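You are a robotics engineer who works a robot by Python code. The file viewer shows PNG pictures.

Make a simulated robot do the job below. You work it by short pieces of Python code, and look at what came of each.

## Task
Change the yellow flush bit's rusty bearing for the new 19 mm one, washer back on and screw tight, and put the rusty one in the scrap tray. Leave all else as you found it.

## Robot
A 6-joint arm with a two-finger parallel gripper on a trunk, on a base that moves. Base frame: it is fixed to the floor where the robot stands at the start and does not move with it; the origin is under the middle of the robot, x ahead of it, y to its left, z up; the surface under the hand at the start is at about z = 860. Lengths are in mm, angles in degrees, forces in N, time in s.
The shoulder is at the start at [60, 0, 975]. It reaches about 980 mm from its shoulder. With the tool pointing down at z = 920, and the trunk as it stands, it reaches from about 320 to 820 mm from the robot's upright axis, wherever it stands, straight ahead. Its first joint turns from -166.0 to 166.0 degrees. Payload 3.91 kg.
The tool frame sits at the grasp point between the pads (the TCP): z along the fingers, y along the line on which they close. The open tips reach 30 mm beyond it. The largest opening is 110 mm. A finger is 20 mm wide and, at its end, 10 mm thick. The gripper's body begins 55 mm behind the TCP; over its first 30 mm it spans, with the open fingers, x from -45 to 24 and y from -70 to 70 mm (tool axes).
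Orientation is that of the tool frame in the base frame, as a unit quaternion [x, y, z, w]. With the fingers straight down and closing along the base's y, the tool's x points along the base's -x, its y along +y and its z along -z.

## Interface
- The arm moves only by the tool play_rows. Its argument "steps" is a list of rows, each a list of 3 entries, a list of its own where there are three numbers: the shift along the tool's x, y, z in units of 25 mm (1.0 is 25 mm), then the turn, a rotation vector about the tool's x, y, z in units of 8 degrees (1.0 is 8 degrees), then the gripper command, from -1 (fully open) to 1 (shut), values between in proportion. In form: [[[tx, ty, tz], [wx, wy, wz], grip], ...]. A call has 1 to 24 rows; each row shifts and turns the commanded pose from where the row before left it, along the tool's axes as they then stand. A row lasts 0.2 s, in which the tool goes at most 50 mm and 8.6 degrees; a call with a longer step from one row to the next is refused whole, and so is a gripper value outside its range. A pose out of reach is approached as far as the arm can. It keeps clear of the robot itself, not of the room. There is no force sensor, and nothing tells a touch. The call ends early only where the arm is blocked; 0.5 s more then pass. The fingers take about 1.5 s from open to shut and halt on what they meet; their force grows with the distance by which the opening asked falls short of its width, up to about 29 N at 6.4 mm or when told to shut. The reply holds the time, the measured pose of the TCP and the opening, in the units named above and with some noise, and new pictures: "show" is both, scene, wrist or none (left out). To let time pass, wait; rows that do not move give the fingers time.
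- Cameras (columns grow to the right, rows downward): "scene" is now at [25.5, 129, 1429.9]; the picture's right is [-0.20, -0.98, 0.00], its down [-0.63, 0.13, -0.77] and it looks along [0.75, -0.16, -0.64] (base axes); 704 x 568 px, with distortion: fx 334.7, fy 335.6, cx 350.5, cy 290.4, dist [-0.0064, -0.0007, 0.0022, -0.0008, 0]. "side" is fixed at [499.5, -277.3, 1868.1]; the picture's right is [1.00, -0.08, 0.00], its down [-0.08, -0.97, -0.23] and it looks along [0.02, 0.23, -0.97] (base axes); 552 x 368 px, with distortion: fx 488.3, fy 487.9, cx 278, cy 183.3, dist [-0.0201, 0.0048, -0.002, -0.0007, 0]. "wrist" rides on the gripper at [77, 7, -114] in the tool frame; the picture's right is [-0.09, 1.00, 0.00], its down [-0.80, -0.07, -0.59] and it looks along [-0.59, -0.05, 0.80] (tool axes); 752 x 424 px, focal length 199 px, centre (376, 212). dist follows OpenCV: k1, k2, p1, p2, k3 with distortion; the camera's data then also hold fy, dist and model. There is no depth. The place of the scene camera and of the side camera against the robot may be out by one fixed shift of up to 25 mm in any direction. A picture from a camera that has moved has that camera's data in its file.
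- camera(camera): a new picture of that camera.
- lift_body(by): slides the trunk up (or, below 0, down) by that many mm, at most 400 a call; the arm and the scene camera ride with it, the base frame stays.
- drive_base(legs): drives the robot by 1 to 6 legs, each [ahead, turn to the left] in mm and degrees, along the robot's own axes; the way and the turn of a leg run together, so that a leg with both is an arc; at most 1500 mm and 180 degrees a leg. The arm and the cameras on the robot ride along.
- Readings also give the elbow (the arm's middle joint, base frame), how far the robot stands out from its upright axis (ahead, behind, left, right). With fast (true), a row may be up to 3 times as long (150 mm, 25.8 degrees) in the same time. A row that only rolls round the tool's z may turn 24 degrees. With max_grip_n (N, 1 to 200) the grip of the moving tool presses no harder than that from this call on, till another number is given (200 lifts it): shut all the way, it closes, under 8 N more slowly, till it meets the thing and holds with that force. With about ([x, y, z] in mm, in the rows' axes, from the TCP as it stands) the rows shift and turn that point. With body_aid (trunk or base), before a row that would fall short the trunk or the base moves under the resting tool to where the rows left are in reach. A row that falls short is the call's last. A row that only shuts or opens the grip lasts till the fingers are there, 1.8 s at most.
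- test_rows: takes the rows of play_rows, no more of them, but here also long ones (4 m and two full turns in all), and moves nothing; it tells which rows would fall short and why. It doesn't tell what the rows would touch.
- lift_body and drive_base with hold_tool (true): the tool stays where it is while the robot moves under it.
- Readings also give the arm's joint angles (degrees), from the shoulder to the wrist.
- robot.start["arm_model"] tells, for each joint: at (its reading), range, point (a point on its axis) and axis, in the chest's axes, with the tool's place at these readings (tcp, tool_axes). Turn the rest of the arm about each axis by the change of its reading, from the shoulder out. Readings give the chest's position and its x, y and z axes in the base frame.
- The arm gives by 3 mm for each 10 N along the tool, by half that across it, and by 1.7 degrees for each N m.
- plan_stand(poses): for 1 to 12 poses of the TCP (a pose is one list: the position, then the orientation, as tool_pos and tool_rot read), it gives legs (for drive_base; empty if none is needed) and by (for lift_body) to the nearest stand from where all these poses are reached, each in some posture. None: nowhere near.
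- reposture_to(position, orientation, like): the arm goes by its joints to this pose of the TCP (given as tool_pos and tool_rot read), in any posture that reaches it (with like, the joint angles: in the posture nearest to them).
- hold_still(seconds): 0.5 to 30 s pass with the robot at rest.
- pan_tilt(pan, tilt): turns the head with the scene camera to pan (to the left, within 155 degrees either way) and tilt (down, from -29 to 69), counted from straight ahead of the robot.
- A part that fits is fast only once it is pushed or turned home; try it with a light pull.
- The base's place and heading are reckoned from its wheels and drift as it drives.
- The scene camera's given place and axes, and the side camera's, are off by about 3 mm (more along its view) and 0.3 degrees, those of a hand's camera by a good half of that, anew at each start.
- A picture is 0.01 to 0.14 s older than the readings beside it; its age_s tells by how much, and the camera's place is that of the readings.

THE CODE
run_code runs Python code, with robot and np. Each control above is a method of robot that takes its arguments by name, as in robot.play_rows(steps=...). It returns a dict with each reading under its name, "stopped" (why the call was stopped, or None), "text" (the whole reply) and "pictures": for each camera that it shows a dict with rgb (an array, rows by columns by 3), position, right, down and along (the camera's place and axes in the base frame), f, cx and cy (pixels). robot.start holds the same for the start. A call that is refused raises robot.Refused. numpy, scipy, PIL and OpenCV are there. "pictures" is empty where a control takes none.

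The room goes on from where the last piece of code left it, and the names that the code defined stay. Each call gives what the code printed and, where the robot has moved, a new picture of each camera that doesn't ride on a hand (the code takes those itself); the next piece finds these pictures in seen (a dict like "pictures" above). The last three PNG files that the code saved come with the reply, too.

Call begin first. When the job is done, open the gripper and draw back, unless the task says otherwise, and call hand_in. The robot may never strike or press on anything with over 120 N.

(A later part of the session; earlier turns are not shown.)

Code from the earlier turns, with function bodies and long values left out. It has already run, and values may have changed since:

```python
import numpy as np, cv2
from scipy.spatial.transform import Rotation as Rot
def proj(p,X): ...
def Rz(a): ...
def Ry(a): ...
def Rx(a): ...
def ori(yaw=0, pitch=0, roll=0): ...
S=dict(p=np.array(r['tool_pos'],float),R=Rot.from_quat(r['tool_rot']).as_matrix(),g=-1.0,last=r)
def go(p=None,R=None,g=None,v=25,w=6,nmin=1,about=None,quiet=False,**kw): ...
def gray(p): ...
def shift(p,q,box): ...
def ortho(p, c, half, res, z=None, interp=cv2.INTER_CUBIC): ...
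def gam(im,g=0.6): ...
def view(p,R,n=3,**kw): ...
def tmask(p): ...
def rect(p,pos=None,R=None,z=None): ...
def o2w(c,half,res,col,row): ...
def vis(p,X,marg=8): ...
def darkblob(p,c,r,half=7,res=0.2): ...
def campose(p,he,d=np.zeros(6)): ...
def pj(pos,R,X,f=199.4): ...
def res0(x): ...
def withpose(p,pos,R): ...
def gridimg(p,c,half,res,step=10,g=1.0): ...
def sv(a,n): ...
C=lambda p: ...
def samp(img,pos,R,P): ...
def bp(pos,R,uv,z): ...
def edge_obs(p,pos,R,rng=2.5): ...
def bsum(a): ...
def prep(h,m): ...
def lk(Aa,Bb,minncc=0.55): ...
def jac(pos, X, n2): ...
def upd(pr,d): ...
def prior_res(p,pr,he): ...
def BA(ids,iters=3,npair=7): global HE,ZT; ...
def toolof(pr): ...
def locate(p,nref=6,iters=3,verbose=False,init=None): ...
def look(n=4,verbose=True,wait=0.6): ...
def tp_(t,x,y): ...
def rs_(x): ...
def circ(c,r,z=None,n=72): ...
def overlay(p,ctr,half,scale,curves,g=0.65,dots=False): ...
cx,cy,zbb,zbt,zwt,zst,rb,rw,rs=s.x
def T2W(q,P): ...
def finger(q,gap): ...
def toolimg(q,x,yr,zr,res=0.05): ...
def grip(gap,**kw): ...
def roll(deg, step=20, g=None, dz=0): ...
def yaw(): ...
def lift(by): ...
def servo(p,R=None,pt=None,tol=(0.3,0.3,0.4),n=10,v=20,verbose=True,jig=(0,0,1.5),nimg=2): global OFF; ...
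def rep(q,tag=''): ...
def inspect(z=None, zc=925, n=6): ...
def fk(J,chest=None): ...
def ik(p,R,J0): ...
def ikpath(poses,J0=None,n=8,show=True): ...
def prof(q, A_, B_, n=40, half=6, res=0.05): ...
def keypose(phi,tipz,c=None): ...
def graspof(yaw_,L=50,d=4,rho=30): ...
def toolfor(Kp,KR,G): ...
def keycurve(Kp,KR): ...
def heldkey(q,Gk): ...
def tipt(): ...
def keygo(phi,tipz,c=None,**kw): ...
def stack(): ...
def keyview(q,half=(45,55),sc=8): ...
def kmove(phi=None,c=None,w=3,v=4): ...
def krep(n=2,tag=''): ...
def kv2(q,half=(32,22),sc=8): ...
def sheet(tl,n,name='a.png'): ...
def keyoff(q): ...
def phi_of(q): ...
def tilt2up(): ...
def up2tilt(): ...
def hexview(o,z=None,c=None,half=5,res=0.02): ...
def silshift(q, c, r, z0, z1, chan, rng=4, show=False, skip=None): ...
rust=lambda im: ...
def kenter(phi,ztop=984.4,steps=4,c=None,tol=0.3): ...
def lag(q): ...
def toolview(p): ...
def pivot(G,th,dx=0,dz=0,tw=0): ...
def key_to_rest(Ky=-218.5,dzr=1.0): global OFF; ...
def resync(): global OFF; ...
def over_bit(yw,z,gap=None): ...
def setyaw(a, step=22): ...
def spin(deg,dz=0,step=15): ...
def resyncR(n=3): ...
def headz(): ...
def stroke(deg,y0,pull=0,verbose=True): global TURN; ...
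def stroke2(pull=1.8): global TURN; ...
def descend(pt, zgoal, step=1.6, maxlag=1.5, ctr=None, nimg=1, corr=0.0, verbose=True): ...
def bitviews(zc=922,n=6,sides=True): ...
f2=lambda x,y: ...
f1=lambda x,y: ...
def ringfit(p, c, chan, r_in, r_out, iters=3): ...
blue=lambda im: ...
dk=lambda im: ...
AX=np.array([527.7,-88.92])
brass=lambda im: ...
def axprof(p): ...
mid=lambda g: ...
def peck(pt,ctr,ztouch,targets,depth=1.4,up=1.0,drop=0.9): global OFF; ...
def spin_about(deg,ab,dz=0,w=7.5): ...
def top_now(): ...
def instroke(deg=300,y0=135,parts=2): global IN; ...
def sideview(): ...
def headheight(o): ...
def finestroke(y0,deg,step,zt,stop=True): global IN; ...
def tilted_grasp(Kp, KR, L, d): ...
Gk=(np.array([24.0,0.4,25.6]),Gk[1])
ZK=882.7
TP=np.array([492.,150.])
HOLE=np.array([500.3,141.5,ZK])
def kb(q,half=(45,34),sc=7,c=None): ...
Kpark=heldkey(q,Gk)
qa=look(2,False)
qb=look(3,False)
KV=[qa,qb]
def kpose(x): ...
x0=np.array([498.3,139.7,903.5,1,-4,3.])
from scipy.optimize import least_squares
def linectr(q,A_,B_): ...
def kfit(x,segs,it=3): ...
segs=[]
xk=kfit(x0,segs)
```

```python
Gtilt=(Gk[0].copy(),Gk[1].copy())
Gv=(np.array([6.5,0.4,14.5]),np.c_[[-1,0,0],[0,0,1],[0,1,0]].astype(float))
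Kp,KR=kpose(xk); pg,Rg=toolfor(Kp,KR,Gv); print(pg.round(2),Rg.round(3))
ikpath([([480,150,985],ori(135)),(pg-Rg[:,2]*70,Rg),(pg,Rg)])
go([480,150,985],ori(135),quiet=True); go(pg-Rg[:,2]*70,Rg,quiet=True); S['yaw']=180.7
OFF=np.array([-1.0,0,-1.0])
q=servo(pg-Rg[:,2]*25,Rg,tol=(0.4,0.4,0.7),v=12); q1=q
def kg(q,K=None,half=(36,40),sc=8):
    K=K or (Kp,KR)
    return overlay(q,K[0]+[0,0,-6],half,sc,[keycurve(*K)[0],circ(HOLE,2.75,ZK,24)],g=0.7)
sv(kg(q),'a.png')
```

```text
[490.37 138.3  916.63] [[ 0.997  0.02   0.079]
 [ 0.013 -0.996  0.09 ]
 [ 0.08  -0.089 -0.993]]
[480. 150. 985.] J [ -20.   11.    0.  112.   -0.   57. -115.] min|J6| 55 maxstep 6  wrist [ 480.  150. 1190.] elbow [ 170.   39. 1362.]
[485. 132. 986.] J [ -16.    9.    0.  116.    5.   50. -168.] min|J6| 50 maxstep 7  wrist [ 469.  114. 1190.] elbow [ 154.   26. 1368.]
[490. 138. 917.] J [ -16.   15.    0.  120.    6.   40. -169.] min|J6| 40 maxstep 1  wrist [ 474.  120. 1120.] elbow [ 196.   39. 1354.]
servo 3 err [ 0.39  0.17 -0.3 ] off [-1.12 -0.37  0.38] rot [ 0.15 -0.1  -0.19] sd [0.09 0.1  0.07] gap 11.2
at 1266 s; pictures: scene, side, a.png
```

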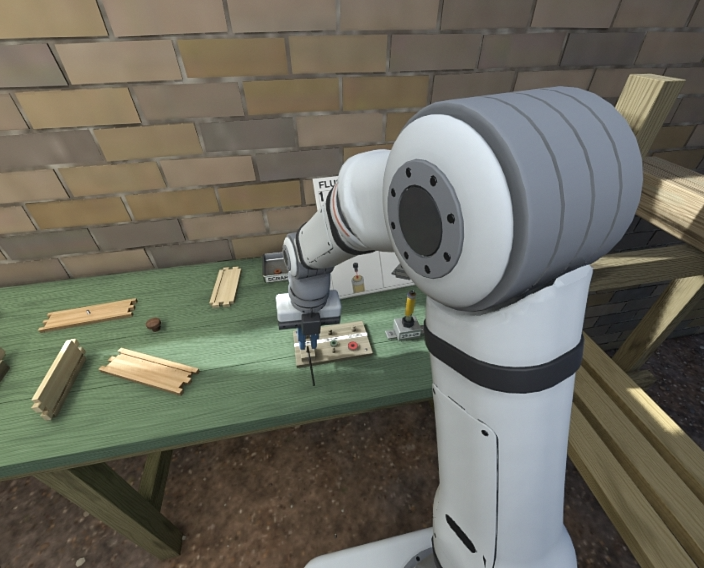

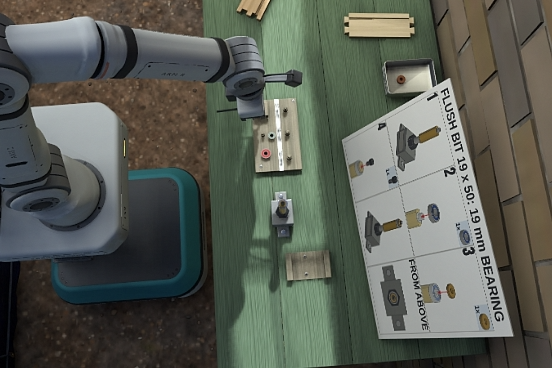

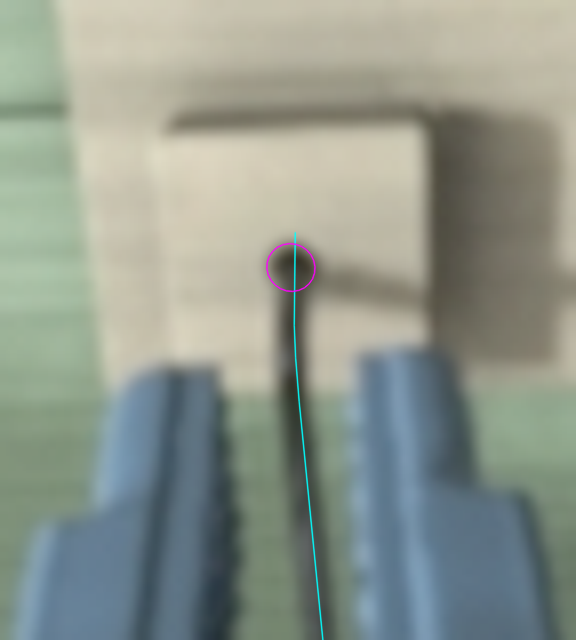

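```python
xk2=xk+[0,0.35,0,0,0,-0.6]; Kp,KR=kpose(xk2); pg,Rg=toolfor(Kp,KR,Gv)
go(pg-Rg[:,2]*8-OFF,Rg,quiet=True,v=8)
q=servo(pg,Rg,tol=(0.3,0.3,0.4),v=5,jig=-Rg[:,2]*1.6); q=look(3,False); a=kg(q); qpre=q
Gv=(q['tR'].T@(Kp-q['tp']),q['tR'].T@KR); print(Gv[0].round(2),Gv[1].round(3))
print(grip(0,max_grip_n=200)); q=look(3,False); rep(q); b=kg(q); qpost=q
sheet([a,b],2)
```

```text
servo 7 err [-0.21  0.01 -0.19] off [-0.53 -0.22  0.71] rot [ 0.22 -0.14 -0.12] sd [0.09 0.1  0.06] gap 11.2
[ 6.65  0.47 14.35] [[-1.    -0.003  0.002]
 [ 0.002  0.004  1.   ]
 [-0.003  1.    -0.004]]
3.4
 tool [490.35 138.53 916.35] -cmd [-0.63 -0.58  0.73] rot-cmd [ 0.1  -0.16 -0.15] gap 3.3 t 1278.3
at 1278 s; pictures: scene, side, a.png
```

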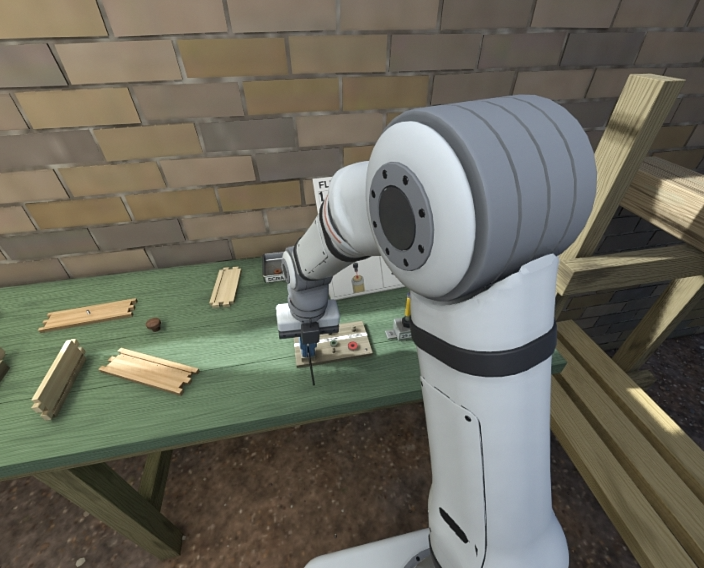

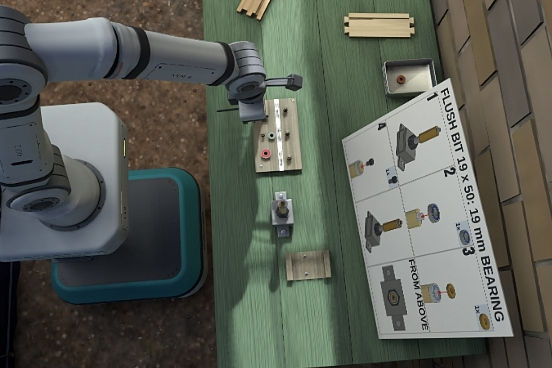

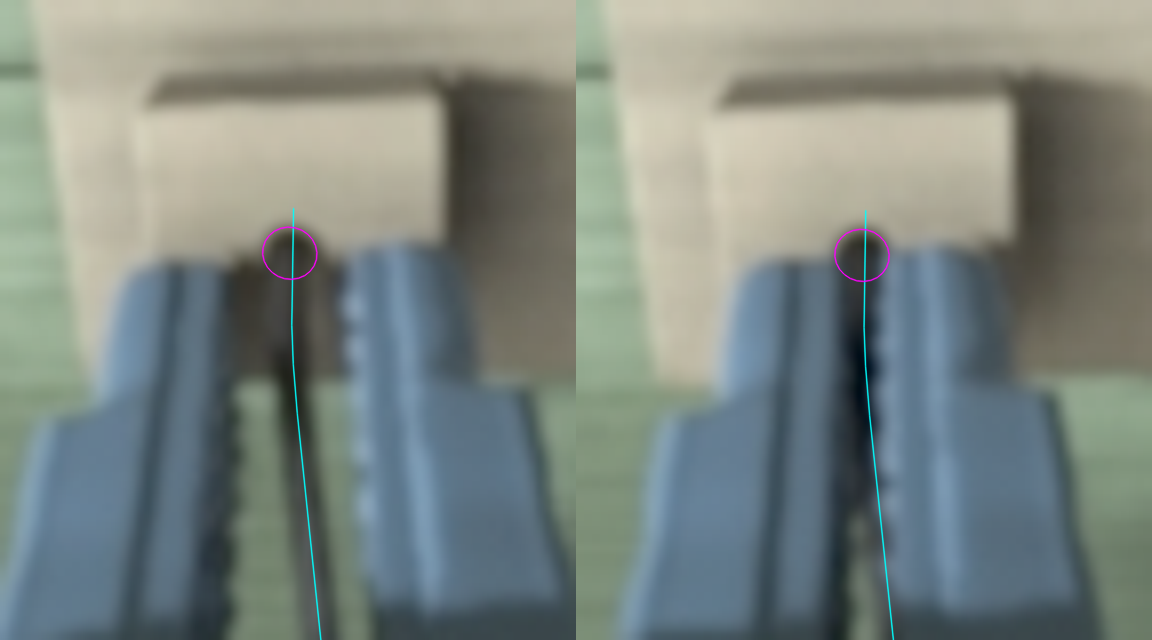

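```python
Gk=(np.array([6.65,0.4,14.35]),np.c_[[-1,0,0],[0,0,1],[0,1,0]].astype(float))
go(S['p']-S['R'][:,2]*5+[0.3,0.3,0],quiet=True,v=3); q=look(2,False); rep(q)
go(S['p']-S['R'][:,2]*17,quiet=True,v=5); q=look(2,False); rep(q)
tp_=S['p']+S['R']@tipt(); go(np.r_[TP,ZK+10]-ori(170)@tipt()-OFF,ori(170),about=tipt(),quiet=True,v=8,w=3); S['yaw']=170
q=look(4,False); rep(q); qv=q
def kvv(q,half=(26,30),sc=12,ex=[],g=0.6):
    return overlay(q,T2W(q,tipt())[0],half,sc,[T2W(q,[tipt()-[0,0,18],tipt()]),T2W(q,circ(tipt(),2.0,n=24))]+ex,g=g)
sv(kvv(q),'a.png')
```

```text
tool [490.58 138.54 921.64] -cmd [-0.3  -0.47  1.05] rot-cmd [ 0.02 -0.01 -0.21] gap 3.3 t 1279.6
 tool [488.68 137.53 938.08] -cmd [-0.86 -0.12  0.59] rot-cmd [ 0.28 -0.03 -0.15] gap 3.3 t 1281.4
 tool [485.36 151.1  939.66] -cmd [-0.68 -0.68  0.32] rot-cmd [-0.04 -0.04  0.26] gap 3.3 t 1283.4
at 1283 s; pictures: scene, side, a.png
```

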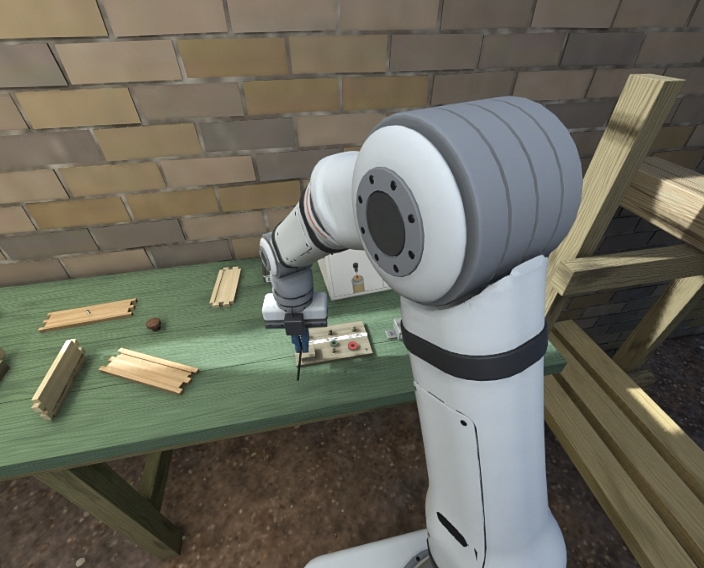

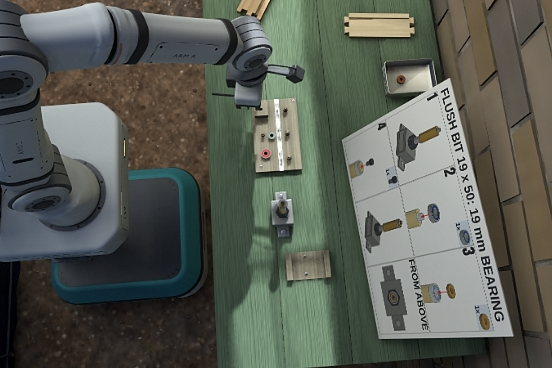

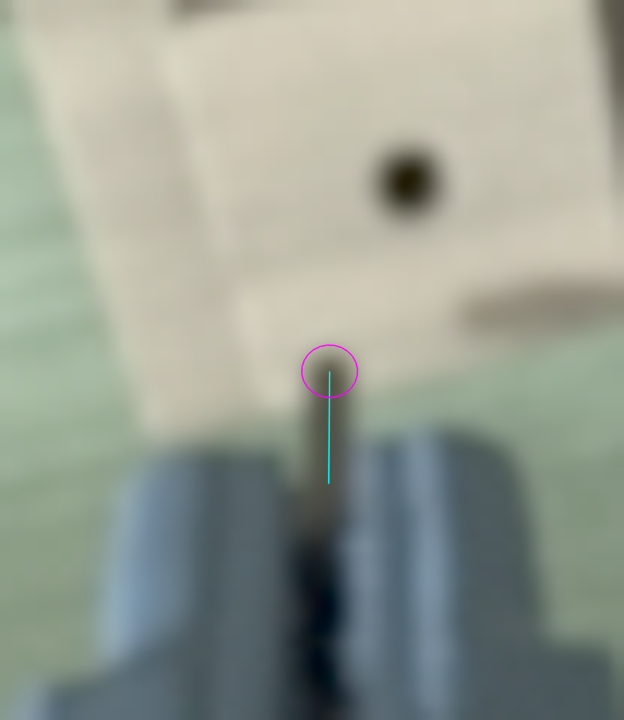

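```python
OFF=q['tp']-S['p']
go(S['p']+[0,0,-6.3],quiet=True,v=4); q=look(2,False); print('tip',T2W(q,tipt())[0].round(2)); OFF=q['tp']-S['p']
out=descend(tipt(),ZK-3.5,step=1.3,maxlag=1.1,nimg=2); qt=look(5,False); print(T2W(qt,tipt())[0].round(2))
go(S['p']+[0,0,6],quiet=True,v=5)
sv(kvv(qt),'a.png')
```

```text
tip [492.25 150.05 886.45]
  pt [492.29 150.13 885.09] lag [ 0.03  0.07 -0.06] gap 3.3 rot [-0.02  0.03  0.27]
  pt [492.46 150.08 883.88] lag [0.21 0.02 0.03] gap 3.3 rot [-0.06  0.07  0.29]
  pt [491.84 150.4  882.56] lag [-0.42  0.35  0.  ] gap 3.3 rot [-0.05 -0.02  0.29]
  pt [491.84 150.45 882.51] lag [-0.41  0.39  1.26] gap 3.3 rot [-0.05 -0.04  0.29]
[491.87 150.39 882.54]
at 1290 s; pictures: scene, side, a.png
```

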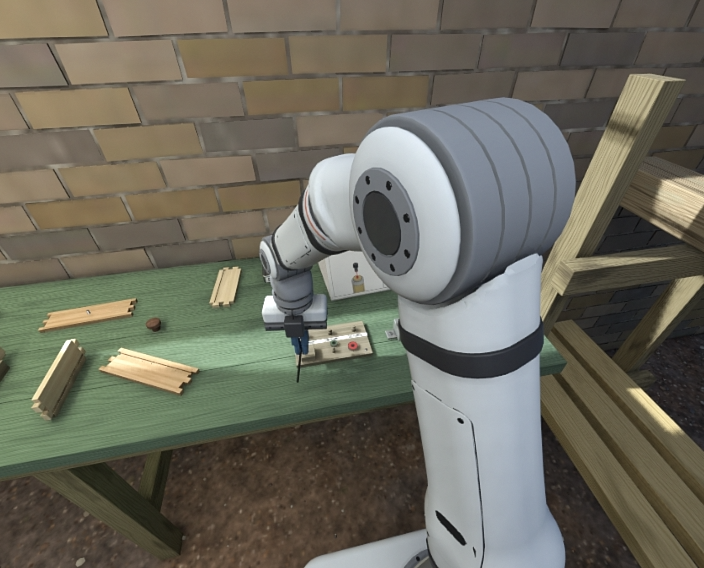

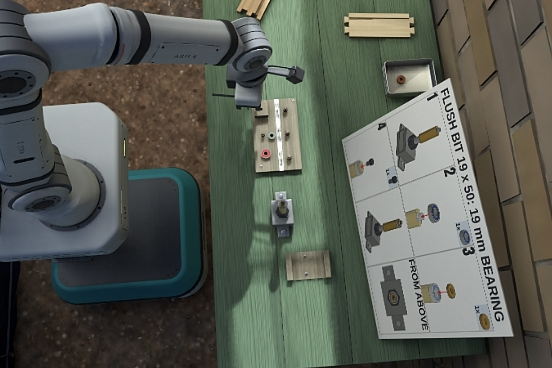

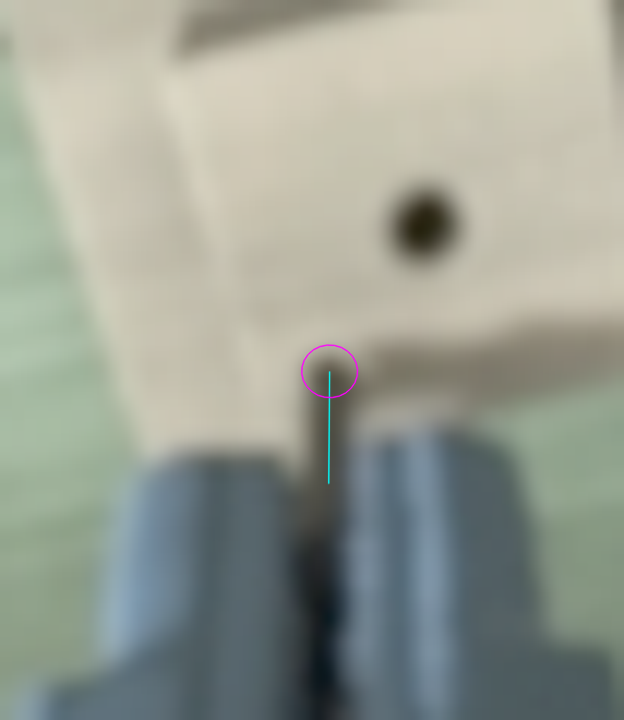

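```python
def tipedges(q,zt=47.2,x0=6.4,gm=2.2):
    lin=(q['rgb'].astype(np.float32)/255)**gm
    xs=np.arange(x0-5,x0+6,0.05); ys=np.arange(-5,6,0.05)
    X,Y=np.meshgrid(xs,ys,indexing='ij'); P=T2W(q,np.c_[X.ravel(),Y.ravel(),np.full(X.size,zt)]); uv=proj(q,P).reshape(*X.shape,2).astype(np.float32)
    im=cv2.remap(lin.mean(2),uv[...,0],uv[...,1],cv2.INTER_CUBIC)
    row=im[(xs>x0-3.5)&(xs<x0-1.5)].mean(0); d=np.gradient(cv2.GaussianBlur(row[None],(0,0),6)[0])
    l=ys[40:110][d[40:110].argmin()]; r_=ys[110:170][d[110:170].argmax()]
    col=im[:,abs(ys-(l+r_)/2)<0.7].mean(1); dc=np.gradient(cv2.GaussianBlur(col[None],(0,0),6)[0]); e=xs[60:200][dc[60:200].argmax()]
    return round(l,2),round(r_,2),round((l+r_)/2,2),round(r_-l,2),round(e,2)
for gm in (1,2.2): print(gm,tipedges(qv,gm=gm),tipedges(qt,gm=gm))
go(S['p']+[0,0,60],quiet=True,v=20); go([470,120,1070],ori(135),quiet=True); go([470,100,1100],ori(90),quiet=True); S['yaw']=90
q=look(2,False); rep(q); sc=robot.camera(camera='scene')['pictures']['scene']; sd=robot.camera(camera='side')['pictures']['side']
Kh=heldkey(q,Gk)
sheet([overlay(p_,Kh[0]+Kh[1][:,0]*40,(60,45),6,[keycurve(*Kh)[0]],g=0.7) for p_ in (sc,sd)],2)
```

```text
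1 (np.float64(-1.55), np.float64(1.85), np.float64(0.15), np.float64(3.4), np.float64(8.0)) (np.float64(-1.6), np.float64(1.85), np.float64(0.12), np.float64(3.45), np.float64(7.95))
2.2 (np.float64(-1.9), np.float64(2.1), np.float64(0.1), np.float64(4.0), np.float64(8.3)) (np.float64(-2.1), np.float64(2.65), np.float64(0.27), np.float64(4.75), np.float64(8.2))
 tool [ 467.99   99.91 1100.22] -cmd [-2.01 -0.09  0.22] rot-cmd [ 0.04 -0.22  0.49] gap 3.3 t 1295.0
at 1295 s; pictures: scene, side, a.png
```

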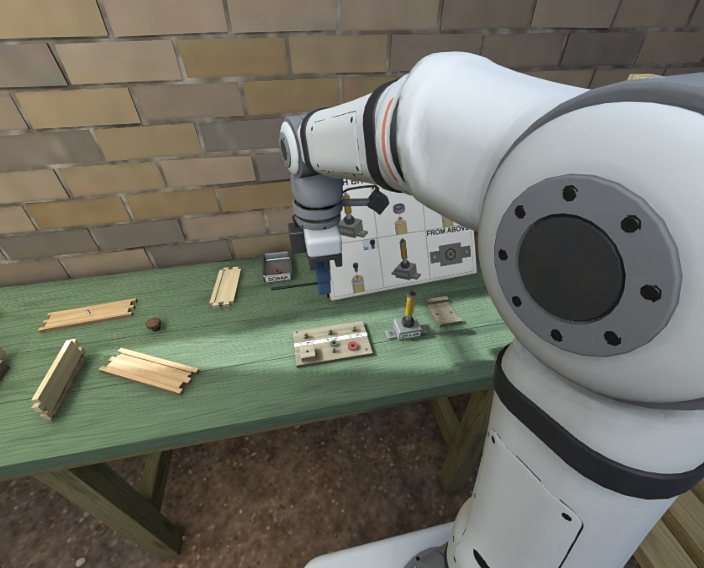

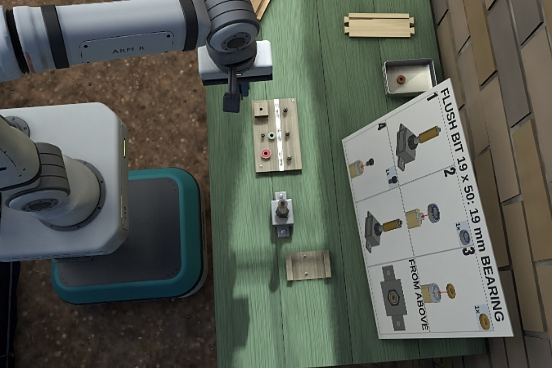

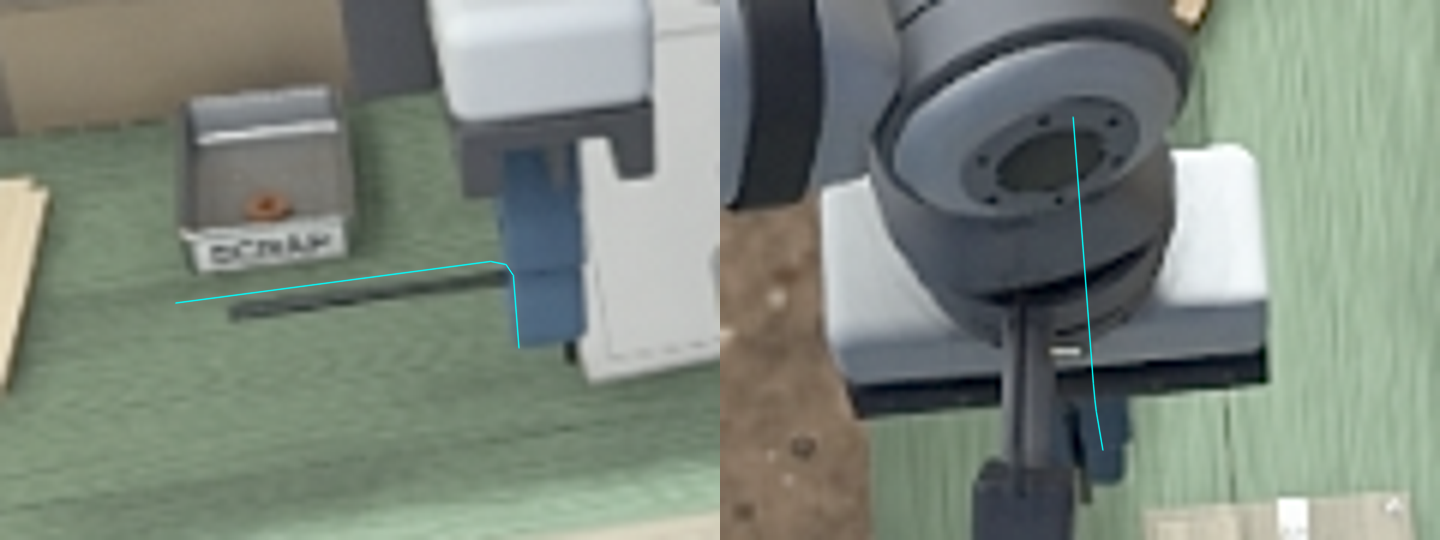

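```python
Gk=(np.array([6.2,0.15,14.2]),Gk[1]); print(tipt())
ikpath([([490,0,1100],ori(50)),([534,-86,1080],ori(22)),([534,-86,1032],ori(22)),([534,-90,1030],ori(-40))])
go([490,0,1100],ori(50),quiet=True); R=ori(22); S['yaw']=22
go(np.r_[AX,zst+45]-R@tipt(),R,quiet=True); q=look(2,False); rep(q); OFF=q['tp']-S['p']
q=servo(np.r_[AX,zst+12],R,pt=tipt(),tol=(0.35,0.35,0.8),v=12); qh=look(6,False)
def kvs(q,half=(22,24),sc=14,c=None,g=0.55):
    c=AX if c is None else c
    return overlay(q,np.r_[AX,zst],half,sc,[T2W(q,[tipt()-[0,0,18],tipt()]),circ(c,3.5,zst,36),circ(c,9.5,976.8,48)],g=g)
sv(np.hstack([kvs(qh),overlay(qh,np.r_[AX,zst],(22,24),14,[],g=0.55)]),'a.png')
```

```text
[ 6.2   0.15 47.2 ]
[ 490.    0. 1100.] J [ -0.   4.   0. 103.  -0.  73. -50.] min|J6| 73 maxstep 4  wrist [ 490.    0. 1305.] elbow [ 125.    0. 1374.]
[ 534.  -86. 1080.] J [ 10.  12.   0.  96.  -0.  72. -32.] min|J6| 72 maxstep 2  wrist [ 534.  -86. 1285.] elbow [ 176.  -21. 1362.]
[ 534.  -86. 1032.] J [ 10.  13.   0. 101.  -0.  65. -32.] min|J6| 65 maxstep 1  wrist [ 534.  -86. 1237.] elbow [ 188.  -23. 1358.]
[ 534.  -90. 1030.] J [ 11.  14.   0. 101.  -0.  65.  29.] min|J6| 65 maxstep 8  wrist [ 534.  -90. 1235.] elbow [ 189.  -24. 1357.]
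 tool [ 533.69  -87.57 1077.39] -cmd [ 0.18 -0.83  0.9 ] rot-cmd [-0.28 -0.18  0.08] gap 3.3 t 1298.9
servo 2 err [0.29 0.31 0.24] off [ 0.61 -0.63  1.8 ] rot [-0.29 -0.16  0.09] sd [0.13 0.12 0.08] gap 3.3
at 1303 s; pictures: scene, side, a.png
```

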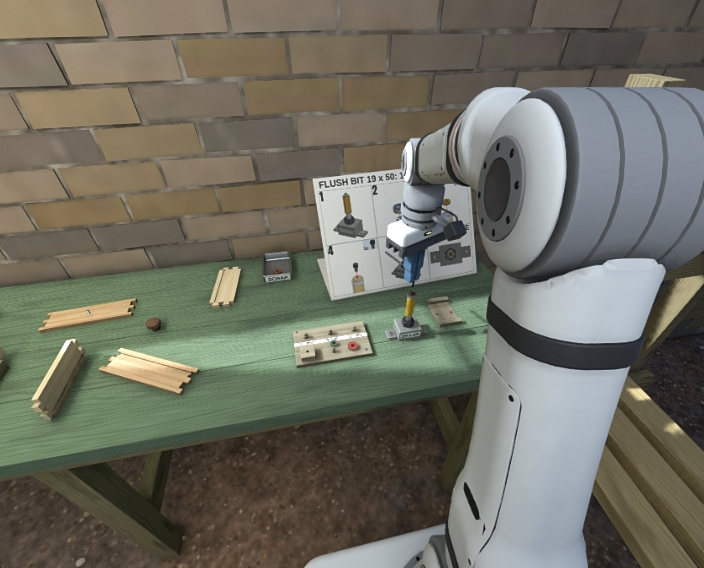

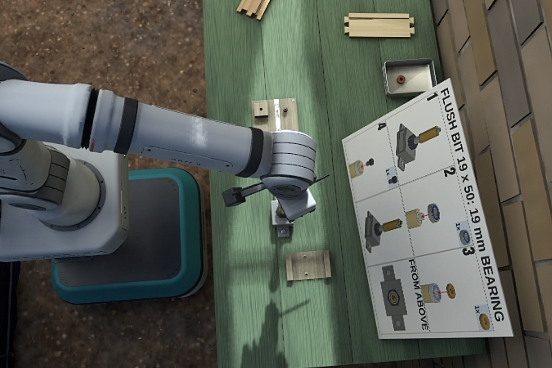

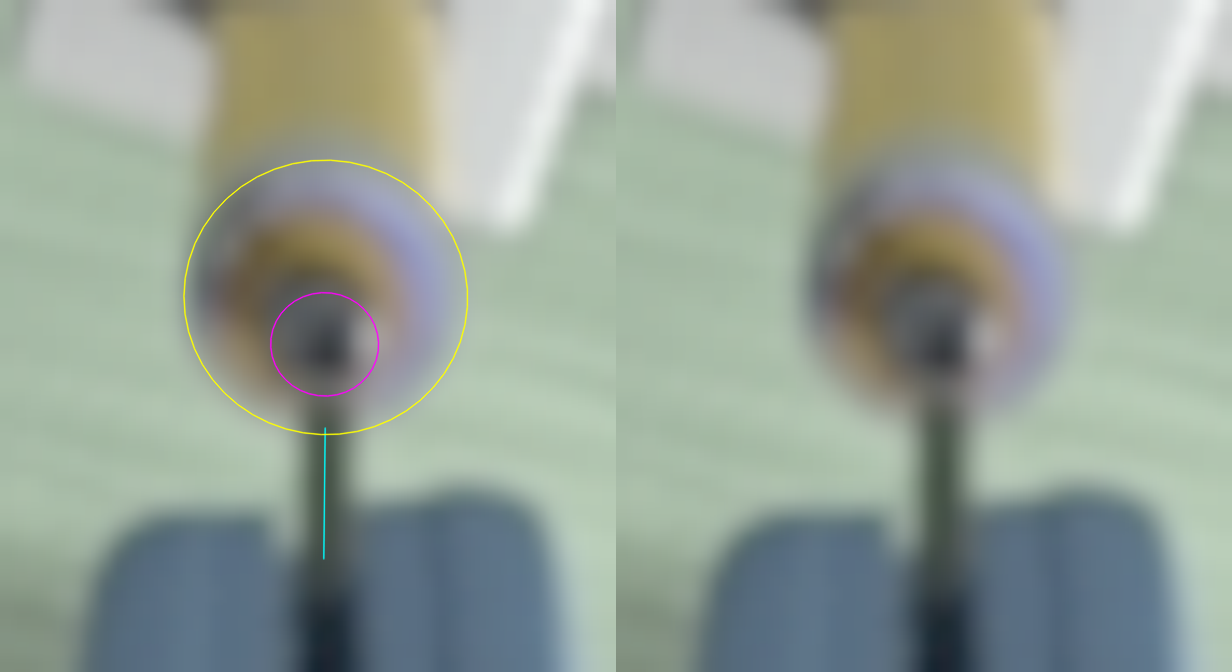

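```python
AXk=np.array(AX)+0.15*R[:2,0]
def krep2(n=2,tag=''):
    q=look(n,False,0.5); t=T2W(q,tipt())[0]; c=S['p']+S['R']@tipt()+OFF; rv=np.degrees(Rot.from_matrix(q['tR']@q['cR'].T).as_rotvec())
    yaw=np.degrees(np.arctan2(-q['tR'][1,0],-q['tR'][0,0])); Rm=Rot.from_quat(S['last']['tool_rot']).as_matrix()
    print(tag,f"yaw cmd {S['yaw']:.1f} seen {yaw:.2f} J7 {S['last']['joint angles'][6]} tip",(t-[AXk[0],AXk[1],0]).round(2),'lag',(t-c).round(2),'gap',q['gap'],'rot',rv.round(2)); q['tip']=t; q['yaw']=yaw; return q
q=servo(np.r_[AXk,zst+1.3],R,pt=tipt(),tol=(0.2,0.2,0.6),v=5,jig=(0,0,1.4)); OFF=q['tp']-S['p']+q['tR']@tipt()-S['R']@tipt(); q=krep2(); tl=[kvs(q)]
for i in range(3):
    go(S['p']+[0,0,-1.4],quiet=True,v=2); q=krep2(); tl.append(kvs(q))
    if q['tip'][2]-(S['p']+S['R']@tipt()+OFF)[2]>1.0: break
sheet(tl,2)
```

```text
servo 7 err [ 0.05  0.06 -0.3 ] off [ 0.23 -1.12  1.3 ] rot [-0.31 -0.18  0.09] sd [0.12 0.12 0.08] gap 3.3
 yaw cmd 22.0 seen 22.09 J7 -32.3 tip [  0.06  -0.   985.33] lag [ 0.01 -0.06  0.04] gap 3.3 rot [-0.31 -0.19  0.09]
 yaw cmd 22.0 seen 22.09 J7 -32.3 tip [  0.15   0.01 984.04] lag [ 0.1  -0.06  0.16] gap 3.3 rot [-0.31 -0.19  0.09]
 yaw cmd 22.0 seen 22.10 J7 -32.3 tip [  0.45  -0.18 982.51] lag [ 0.4  -0.24  0.03] gap 3.3 rot [-0.35 -0.17  0.09]
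 yaw cmd 22.0 seen 22.09 J7 -32.3 tip [  0.54  -0.26 981.15] lag [ 0.49 -0.32  0.06] gap 3.3 rot [-0.3  -0.2   0.09]
at 1317 s; pictures: scene, side, a.png
```

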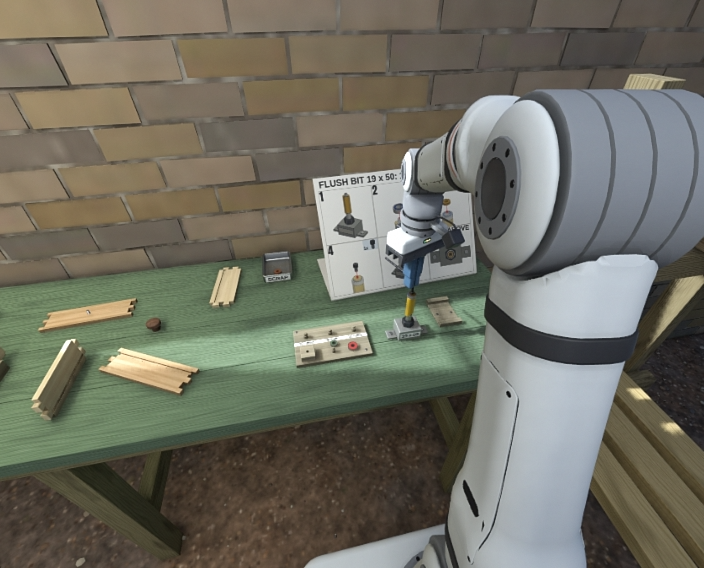

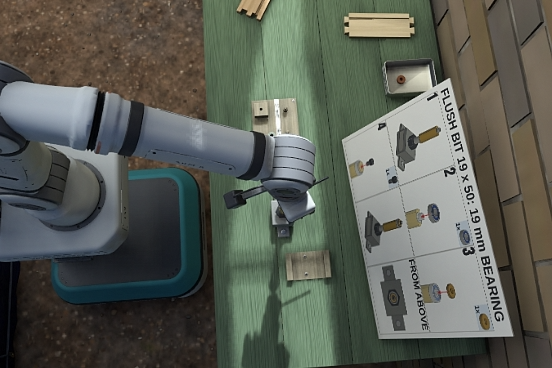

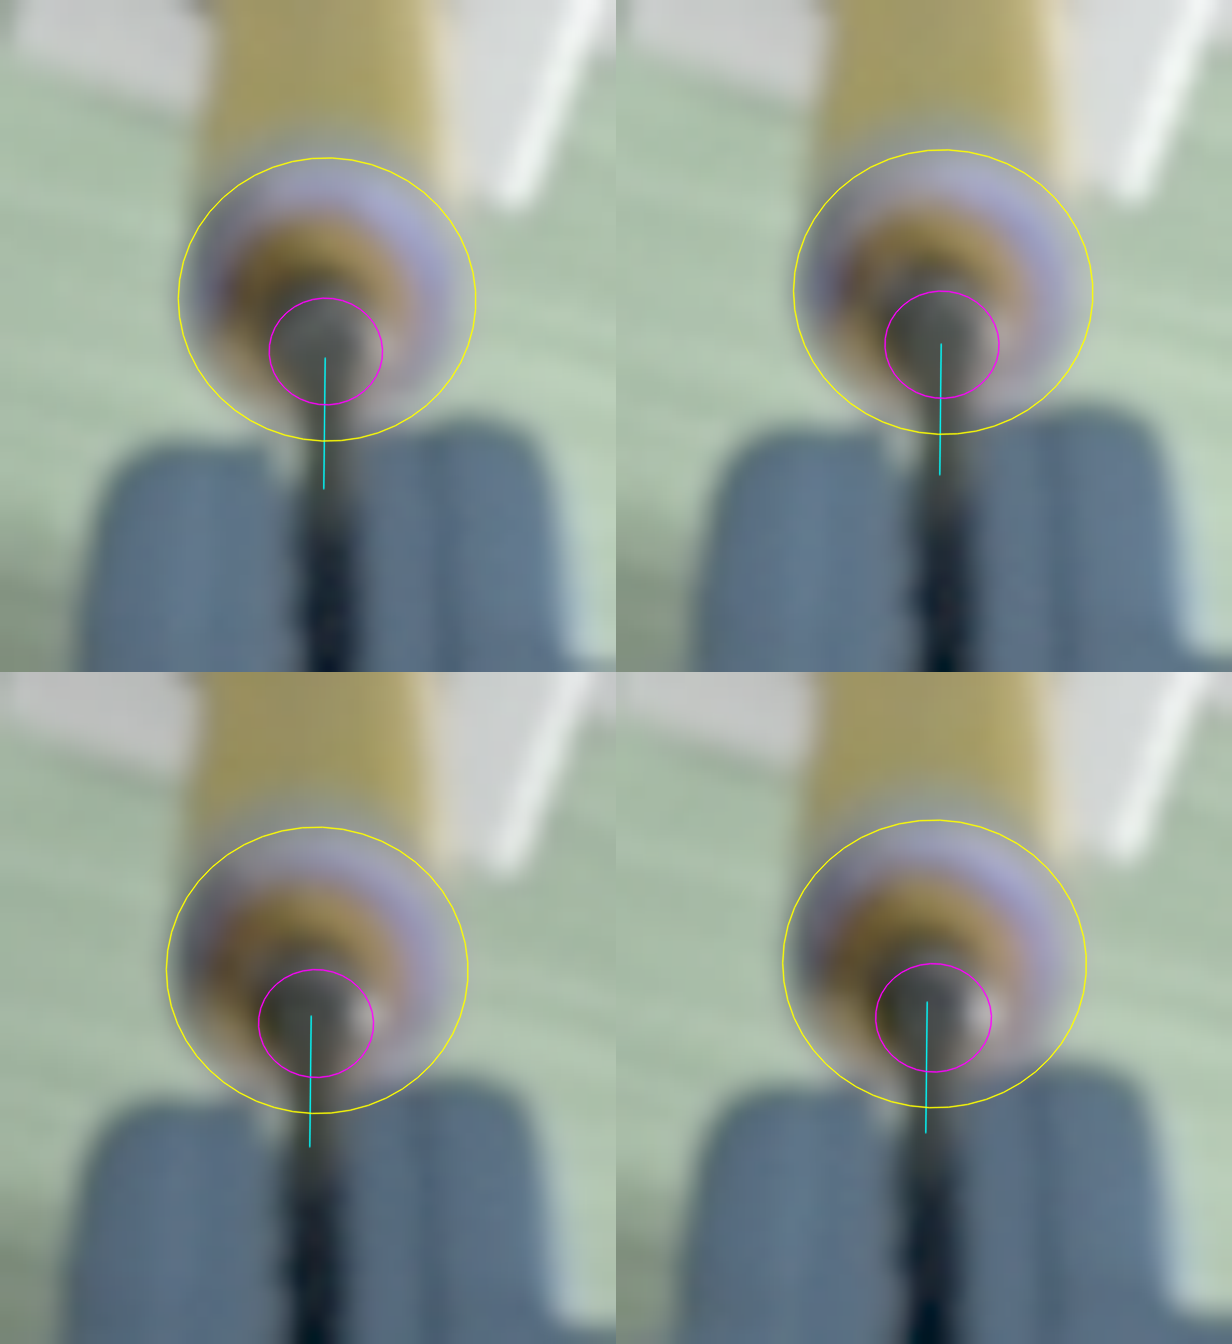

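```python
tl=[]
for i in range(3):
    go(S['p']+[0,0,-1.3],quiet=True,v=2); q=krep2(); tl.append(kvs(q))
    if q['tip'][2]-(S['p']+S['R']@tipt()+OFF)[2]>0.7: break
sheet(tl,2)
```

```text
yaw cmd 22.0 seen 22.09 J7 -32.3 tip [  0.54  -0.12 981.08] lag [ 0.49 -0.18  1.3 ] gap 3.3 rot [-0.32 -0.2   0.09]
at 1318 s; pictures: scene, side, a.png
```

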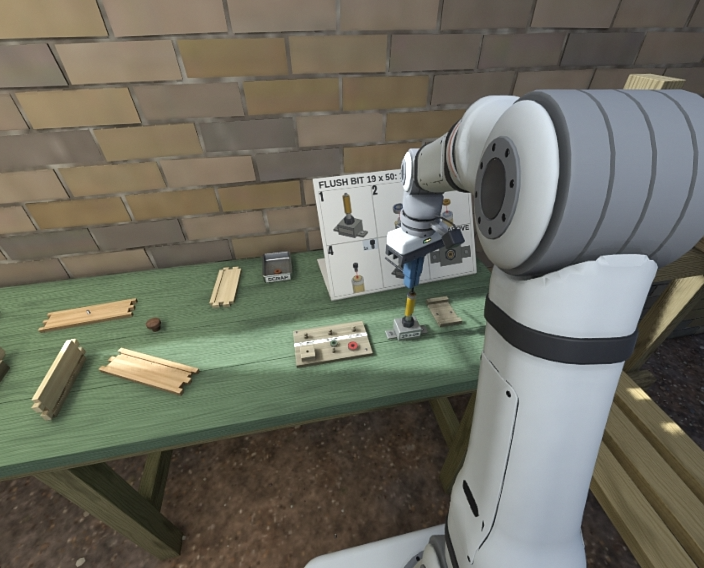

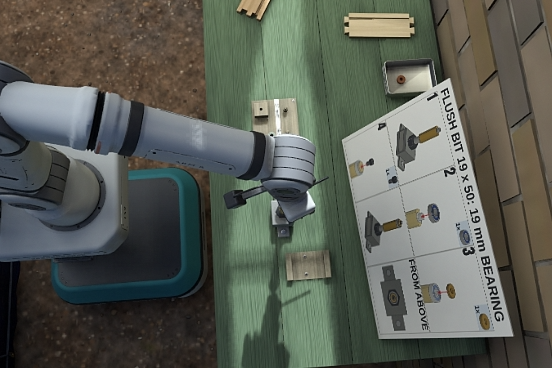

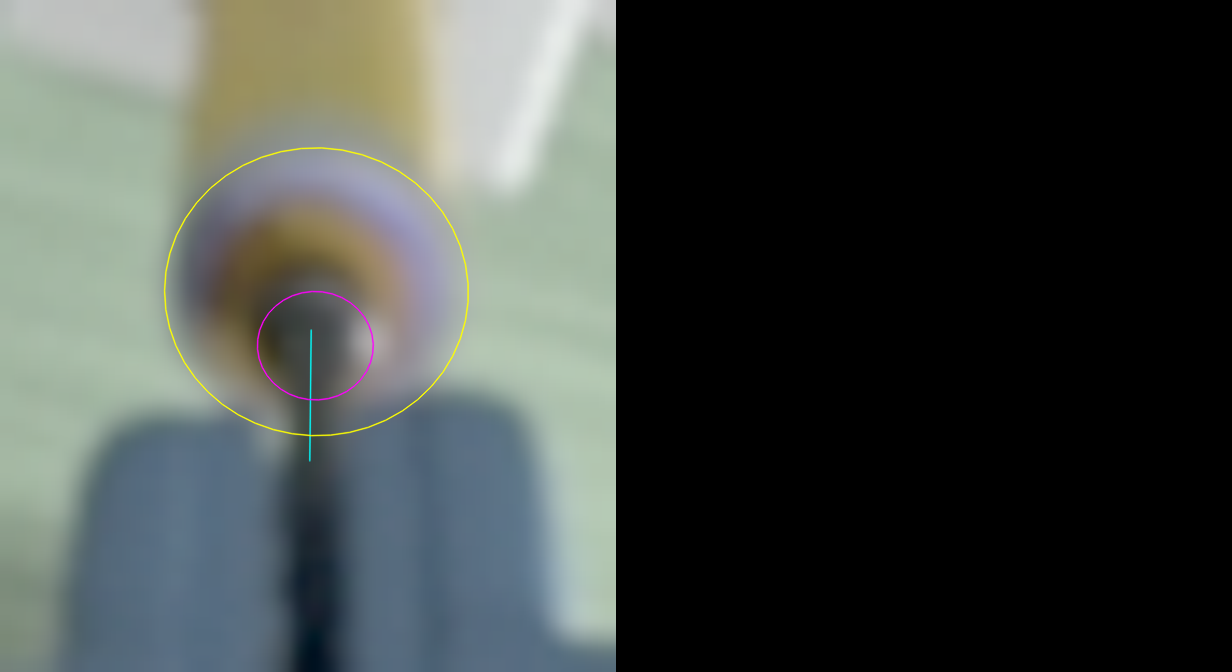

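```python
TL=[]
def kstep(d,n=3):
    spin_about(d,tipt(),w=2); q=krep2(n); q['side']=robot.camera(camera='side')['pictures']['side']; TL.append(q); return q
q=krep2(3); q['side']=robot.camera(camera='side')['pictures']['side']; TL.append(q)
for i in range(6):
    q=kstep(-4); lagz=np.degrees(Rot.from_matrix(q['tR']@q['cR'].T).as_rotvec())[2]
    if lagz>0.7 or q['gap']>3.9 or q['tip'][2]>981.8: break
sheet([kvs(q,sc=9) for q in TL],4)
```

```text
yaw cmd 22.0 seen 22.09 J7 -32.3 tip [  0.56  -0.17 981.09] lag [ 0.5  -0.23  1.3 ] gap 3.3 rot [-0.32 -0.19  0.09]
 yaw cmd 18.0 seen 18.36 J7 -28.8 tip [  0.36  -0.43 981.09] lag [ 0.31 -0.49  1.3 ] gap 3.3 rot [-0.09 -0.3   0.36]
 yaw cmd 14.0 seen 14.30 J7 -24.7 tip [  0.47  -0.39 981.15] lag [ 0.41 -0.45  1.36] gap 3.3 rot [-0.24 -0.2   0.3 ]
 yaw cmd 10.0 seen 10.44 J7 -20.8 tip [  0.42  -0.3  981.14] lag [ 0.37 -0.37  1.36] gap 3.3 rot [-0.22 -0.25  0.44]
 yaw cmd 6.0 seen 6.47 J7 -17.0 tip [  0.6   -0.41 981.18] lag [ 0.55 -0.47  1.39] gap 3.3 rot [-0.15 -0.06  0.47]
 yaw cmd 2.0 seen 2.24 J7 -12.7 tip [  0.5   -0.4  981.13] lag [ 0.45 -0.46  1.34] gap 3.3 rot [-0.11  0.22  0.24]
 yaw cmd -2.0 seen -1.54 J7 -9.2 tip [  0.5   -0.47 981.15] lag [ 0.45 -0.54  1.37] gap 3.3 rot [-0.01 -0.31  0.46]
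at 1325 s; pictures: scene, side, a.png
```

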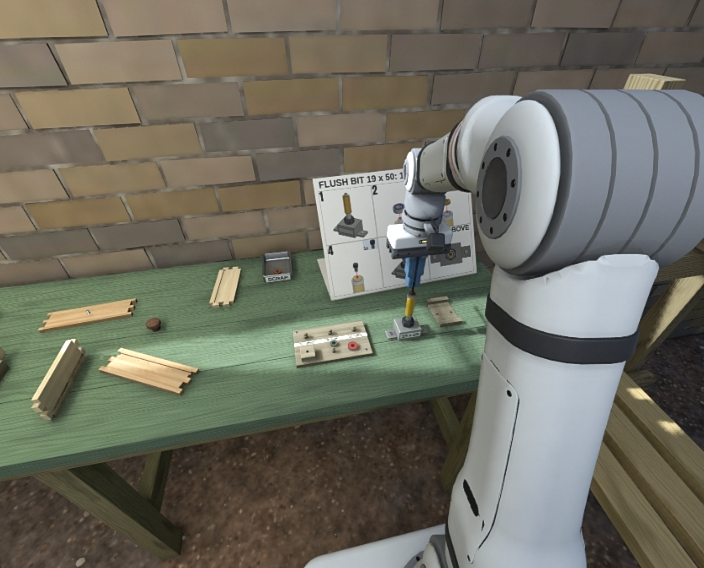

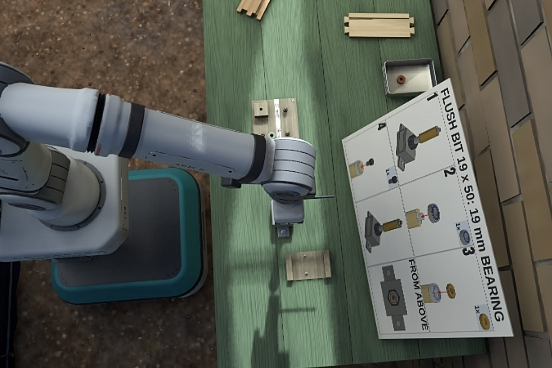

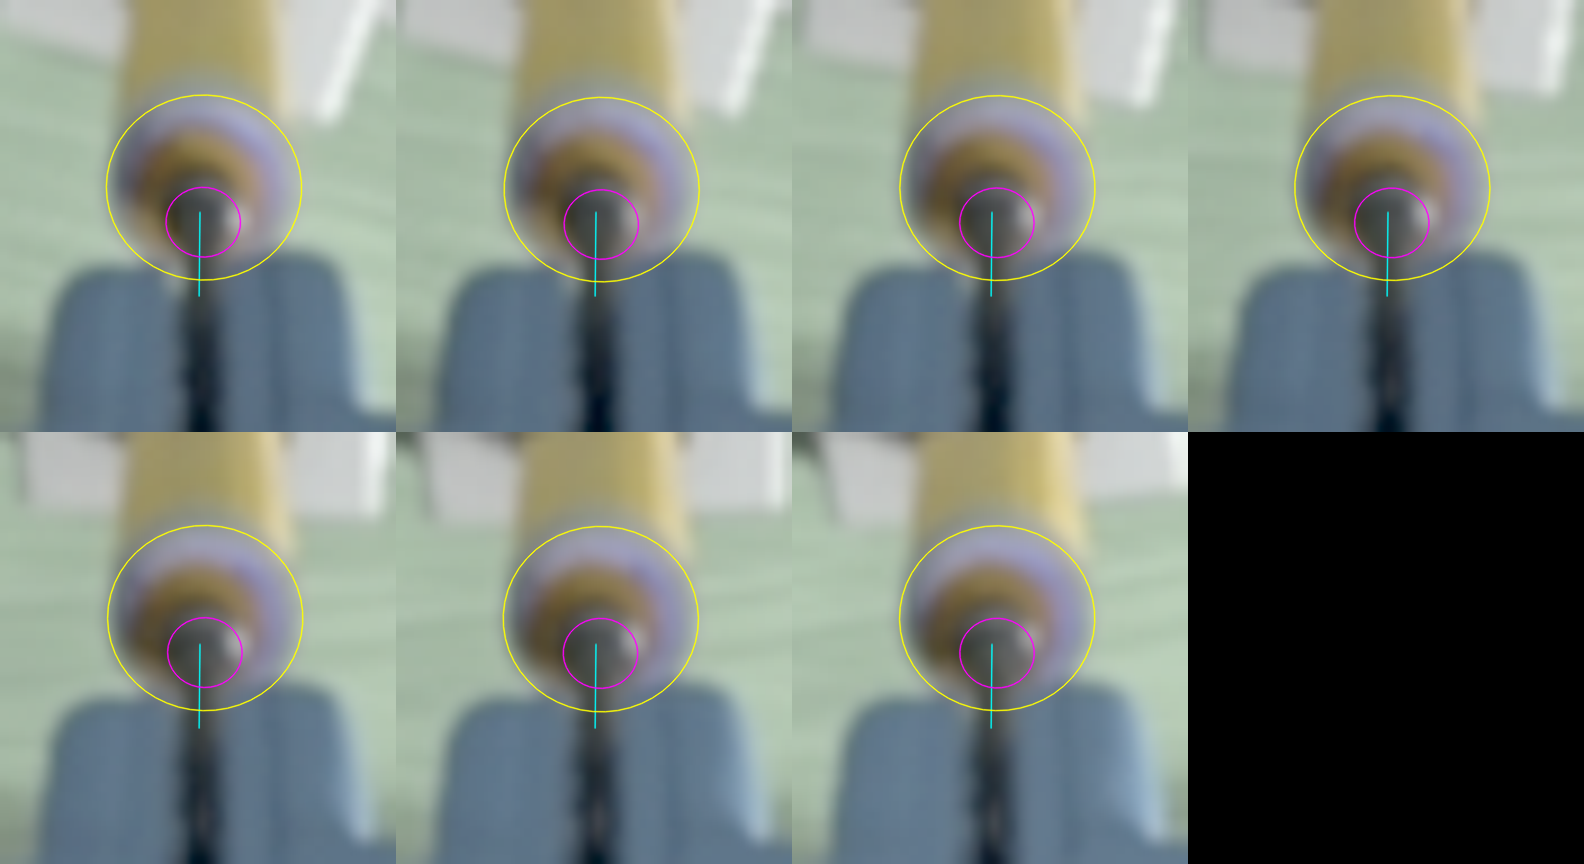

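```python
for i in range(8):
    q=kstep(-4); lagz=np.degrees(Rot.from_matrix(q['tR']@q['cR'].T).as_rotvec())[2]
    if lagz>0.9 or q['gap']>3.7 or q['tip'][2]>981.8: break
sheet([kvs(q,sc=9) for q in TL[7:]],4)
```

```text
yaw cmd -6.0 seen -5.54 J7 -5.0 tip [  0.53  -0.52 981.18] lag [ 0.48 -0.58  1.39] gap 3.3 rot [-0.29 -0.39  0.45]
 yaw cmd -10.0 seen -9.63 J7 -0.8 tip [  0.53  -0.42 981.23] lag [ 0.48 -0.48  1.45] gap 3.3 rot [-0.41  0.04  0.37]
 yaw cmd -14.0 seen -13.45 J7 2.9 tip [  0.61  -0.41 981.28] lag [ 0.56 -0.48  1.49] gap 3.3 rot [-0.32 -0.06  0.55]
 yaw cmd -18.0 seen -17.64 J7 7.1 tip [  0.7   -0.51 981.29] lag [ 0.65 -0.58  1.5 ] gap 3.3 rot [-0.35 -0.11  0.36]
 yaw cmd -22.0 seen -21.42 J7 10.7 tip [  0.55  -0.44 981.21] lag [ 0.5  -0.5   1.42] gap 3.3 rot [-0.27 -0.28  0.58]
 yaw cmd -26.0 seen -25.61 J7 14.9 tip [  0.6   -0.53 981.25] lag [ 0.55 -0.6   1.46] gap 3.3 rot [-0.3  -0.27  0.39]
 yaw cmd -30.0 seen -29.83 J7 18.9 tip [  0.48  -0.49 981.16] lag [ 0.43 -0.56  1.37] gap 3.3 rot [-0.16 -0.05  0.17]
 yaw cmd -34.0 seen -33.57 J7 22.8 tip [  0.49  -0.62 981.18] lag [ 0.44 -0.68  1.4 ] gap 3.3 rot [-0.43 -0.31  0.42]
at 1335 s; pictures: scene, side, a.png
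```

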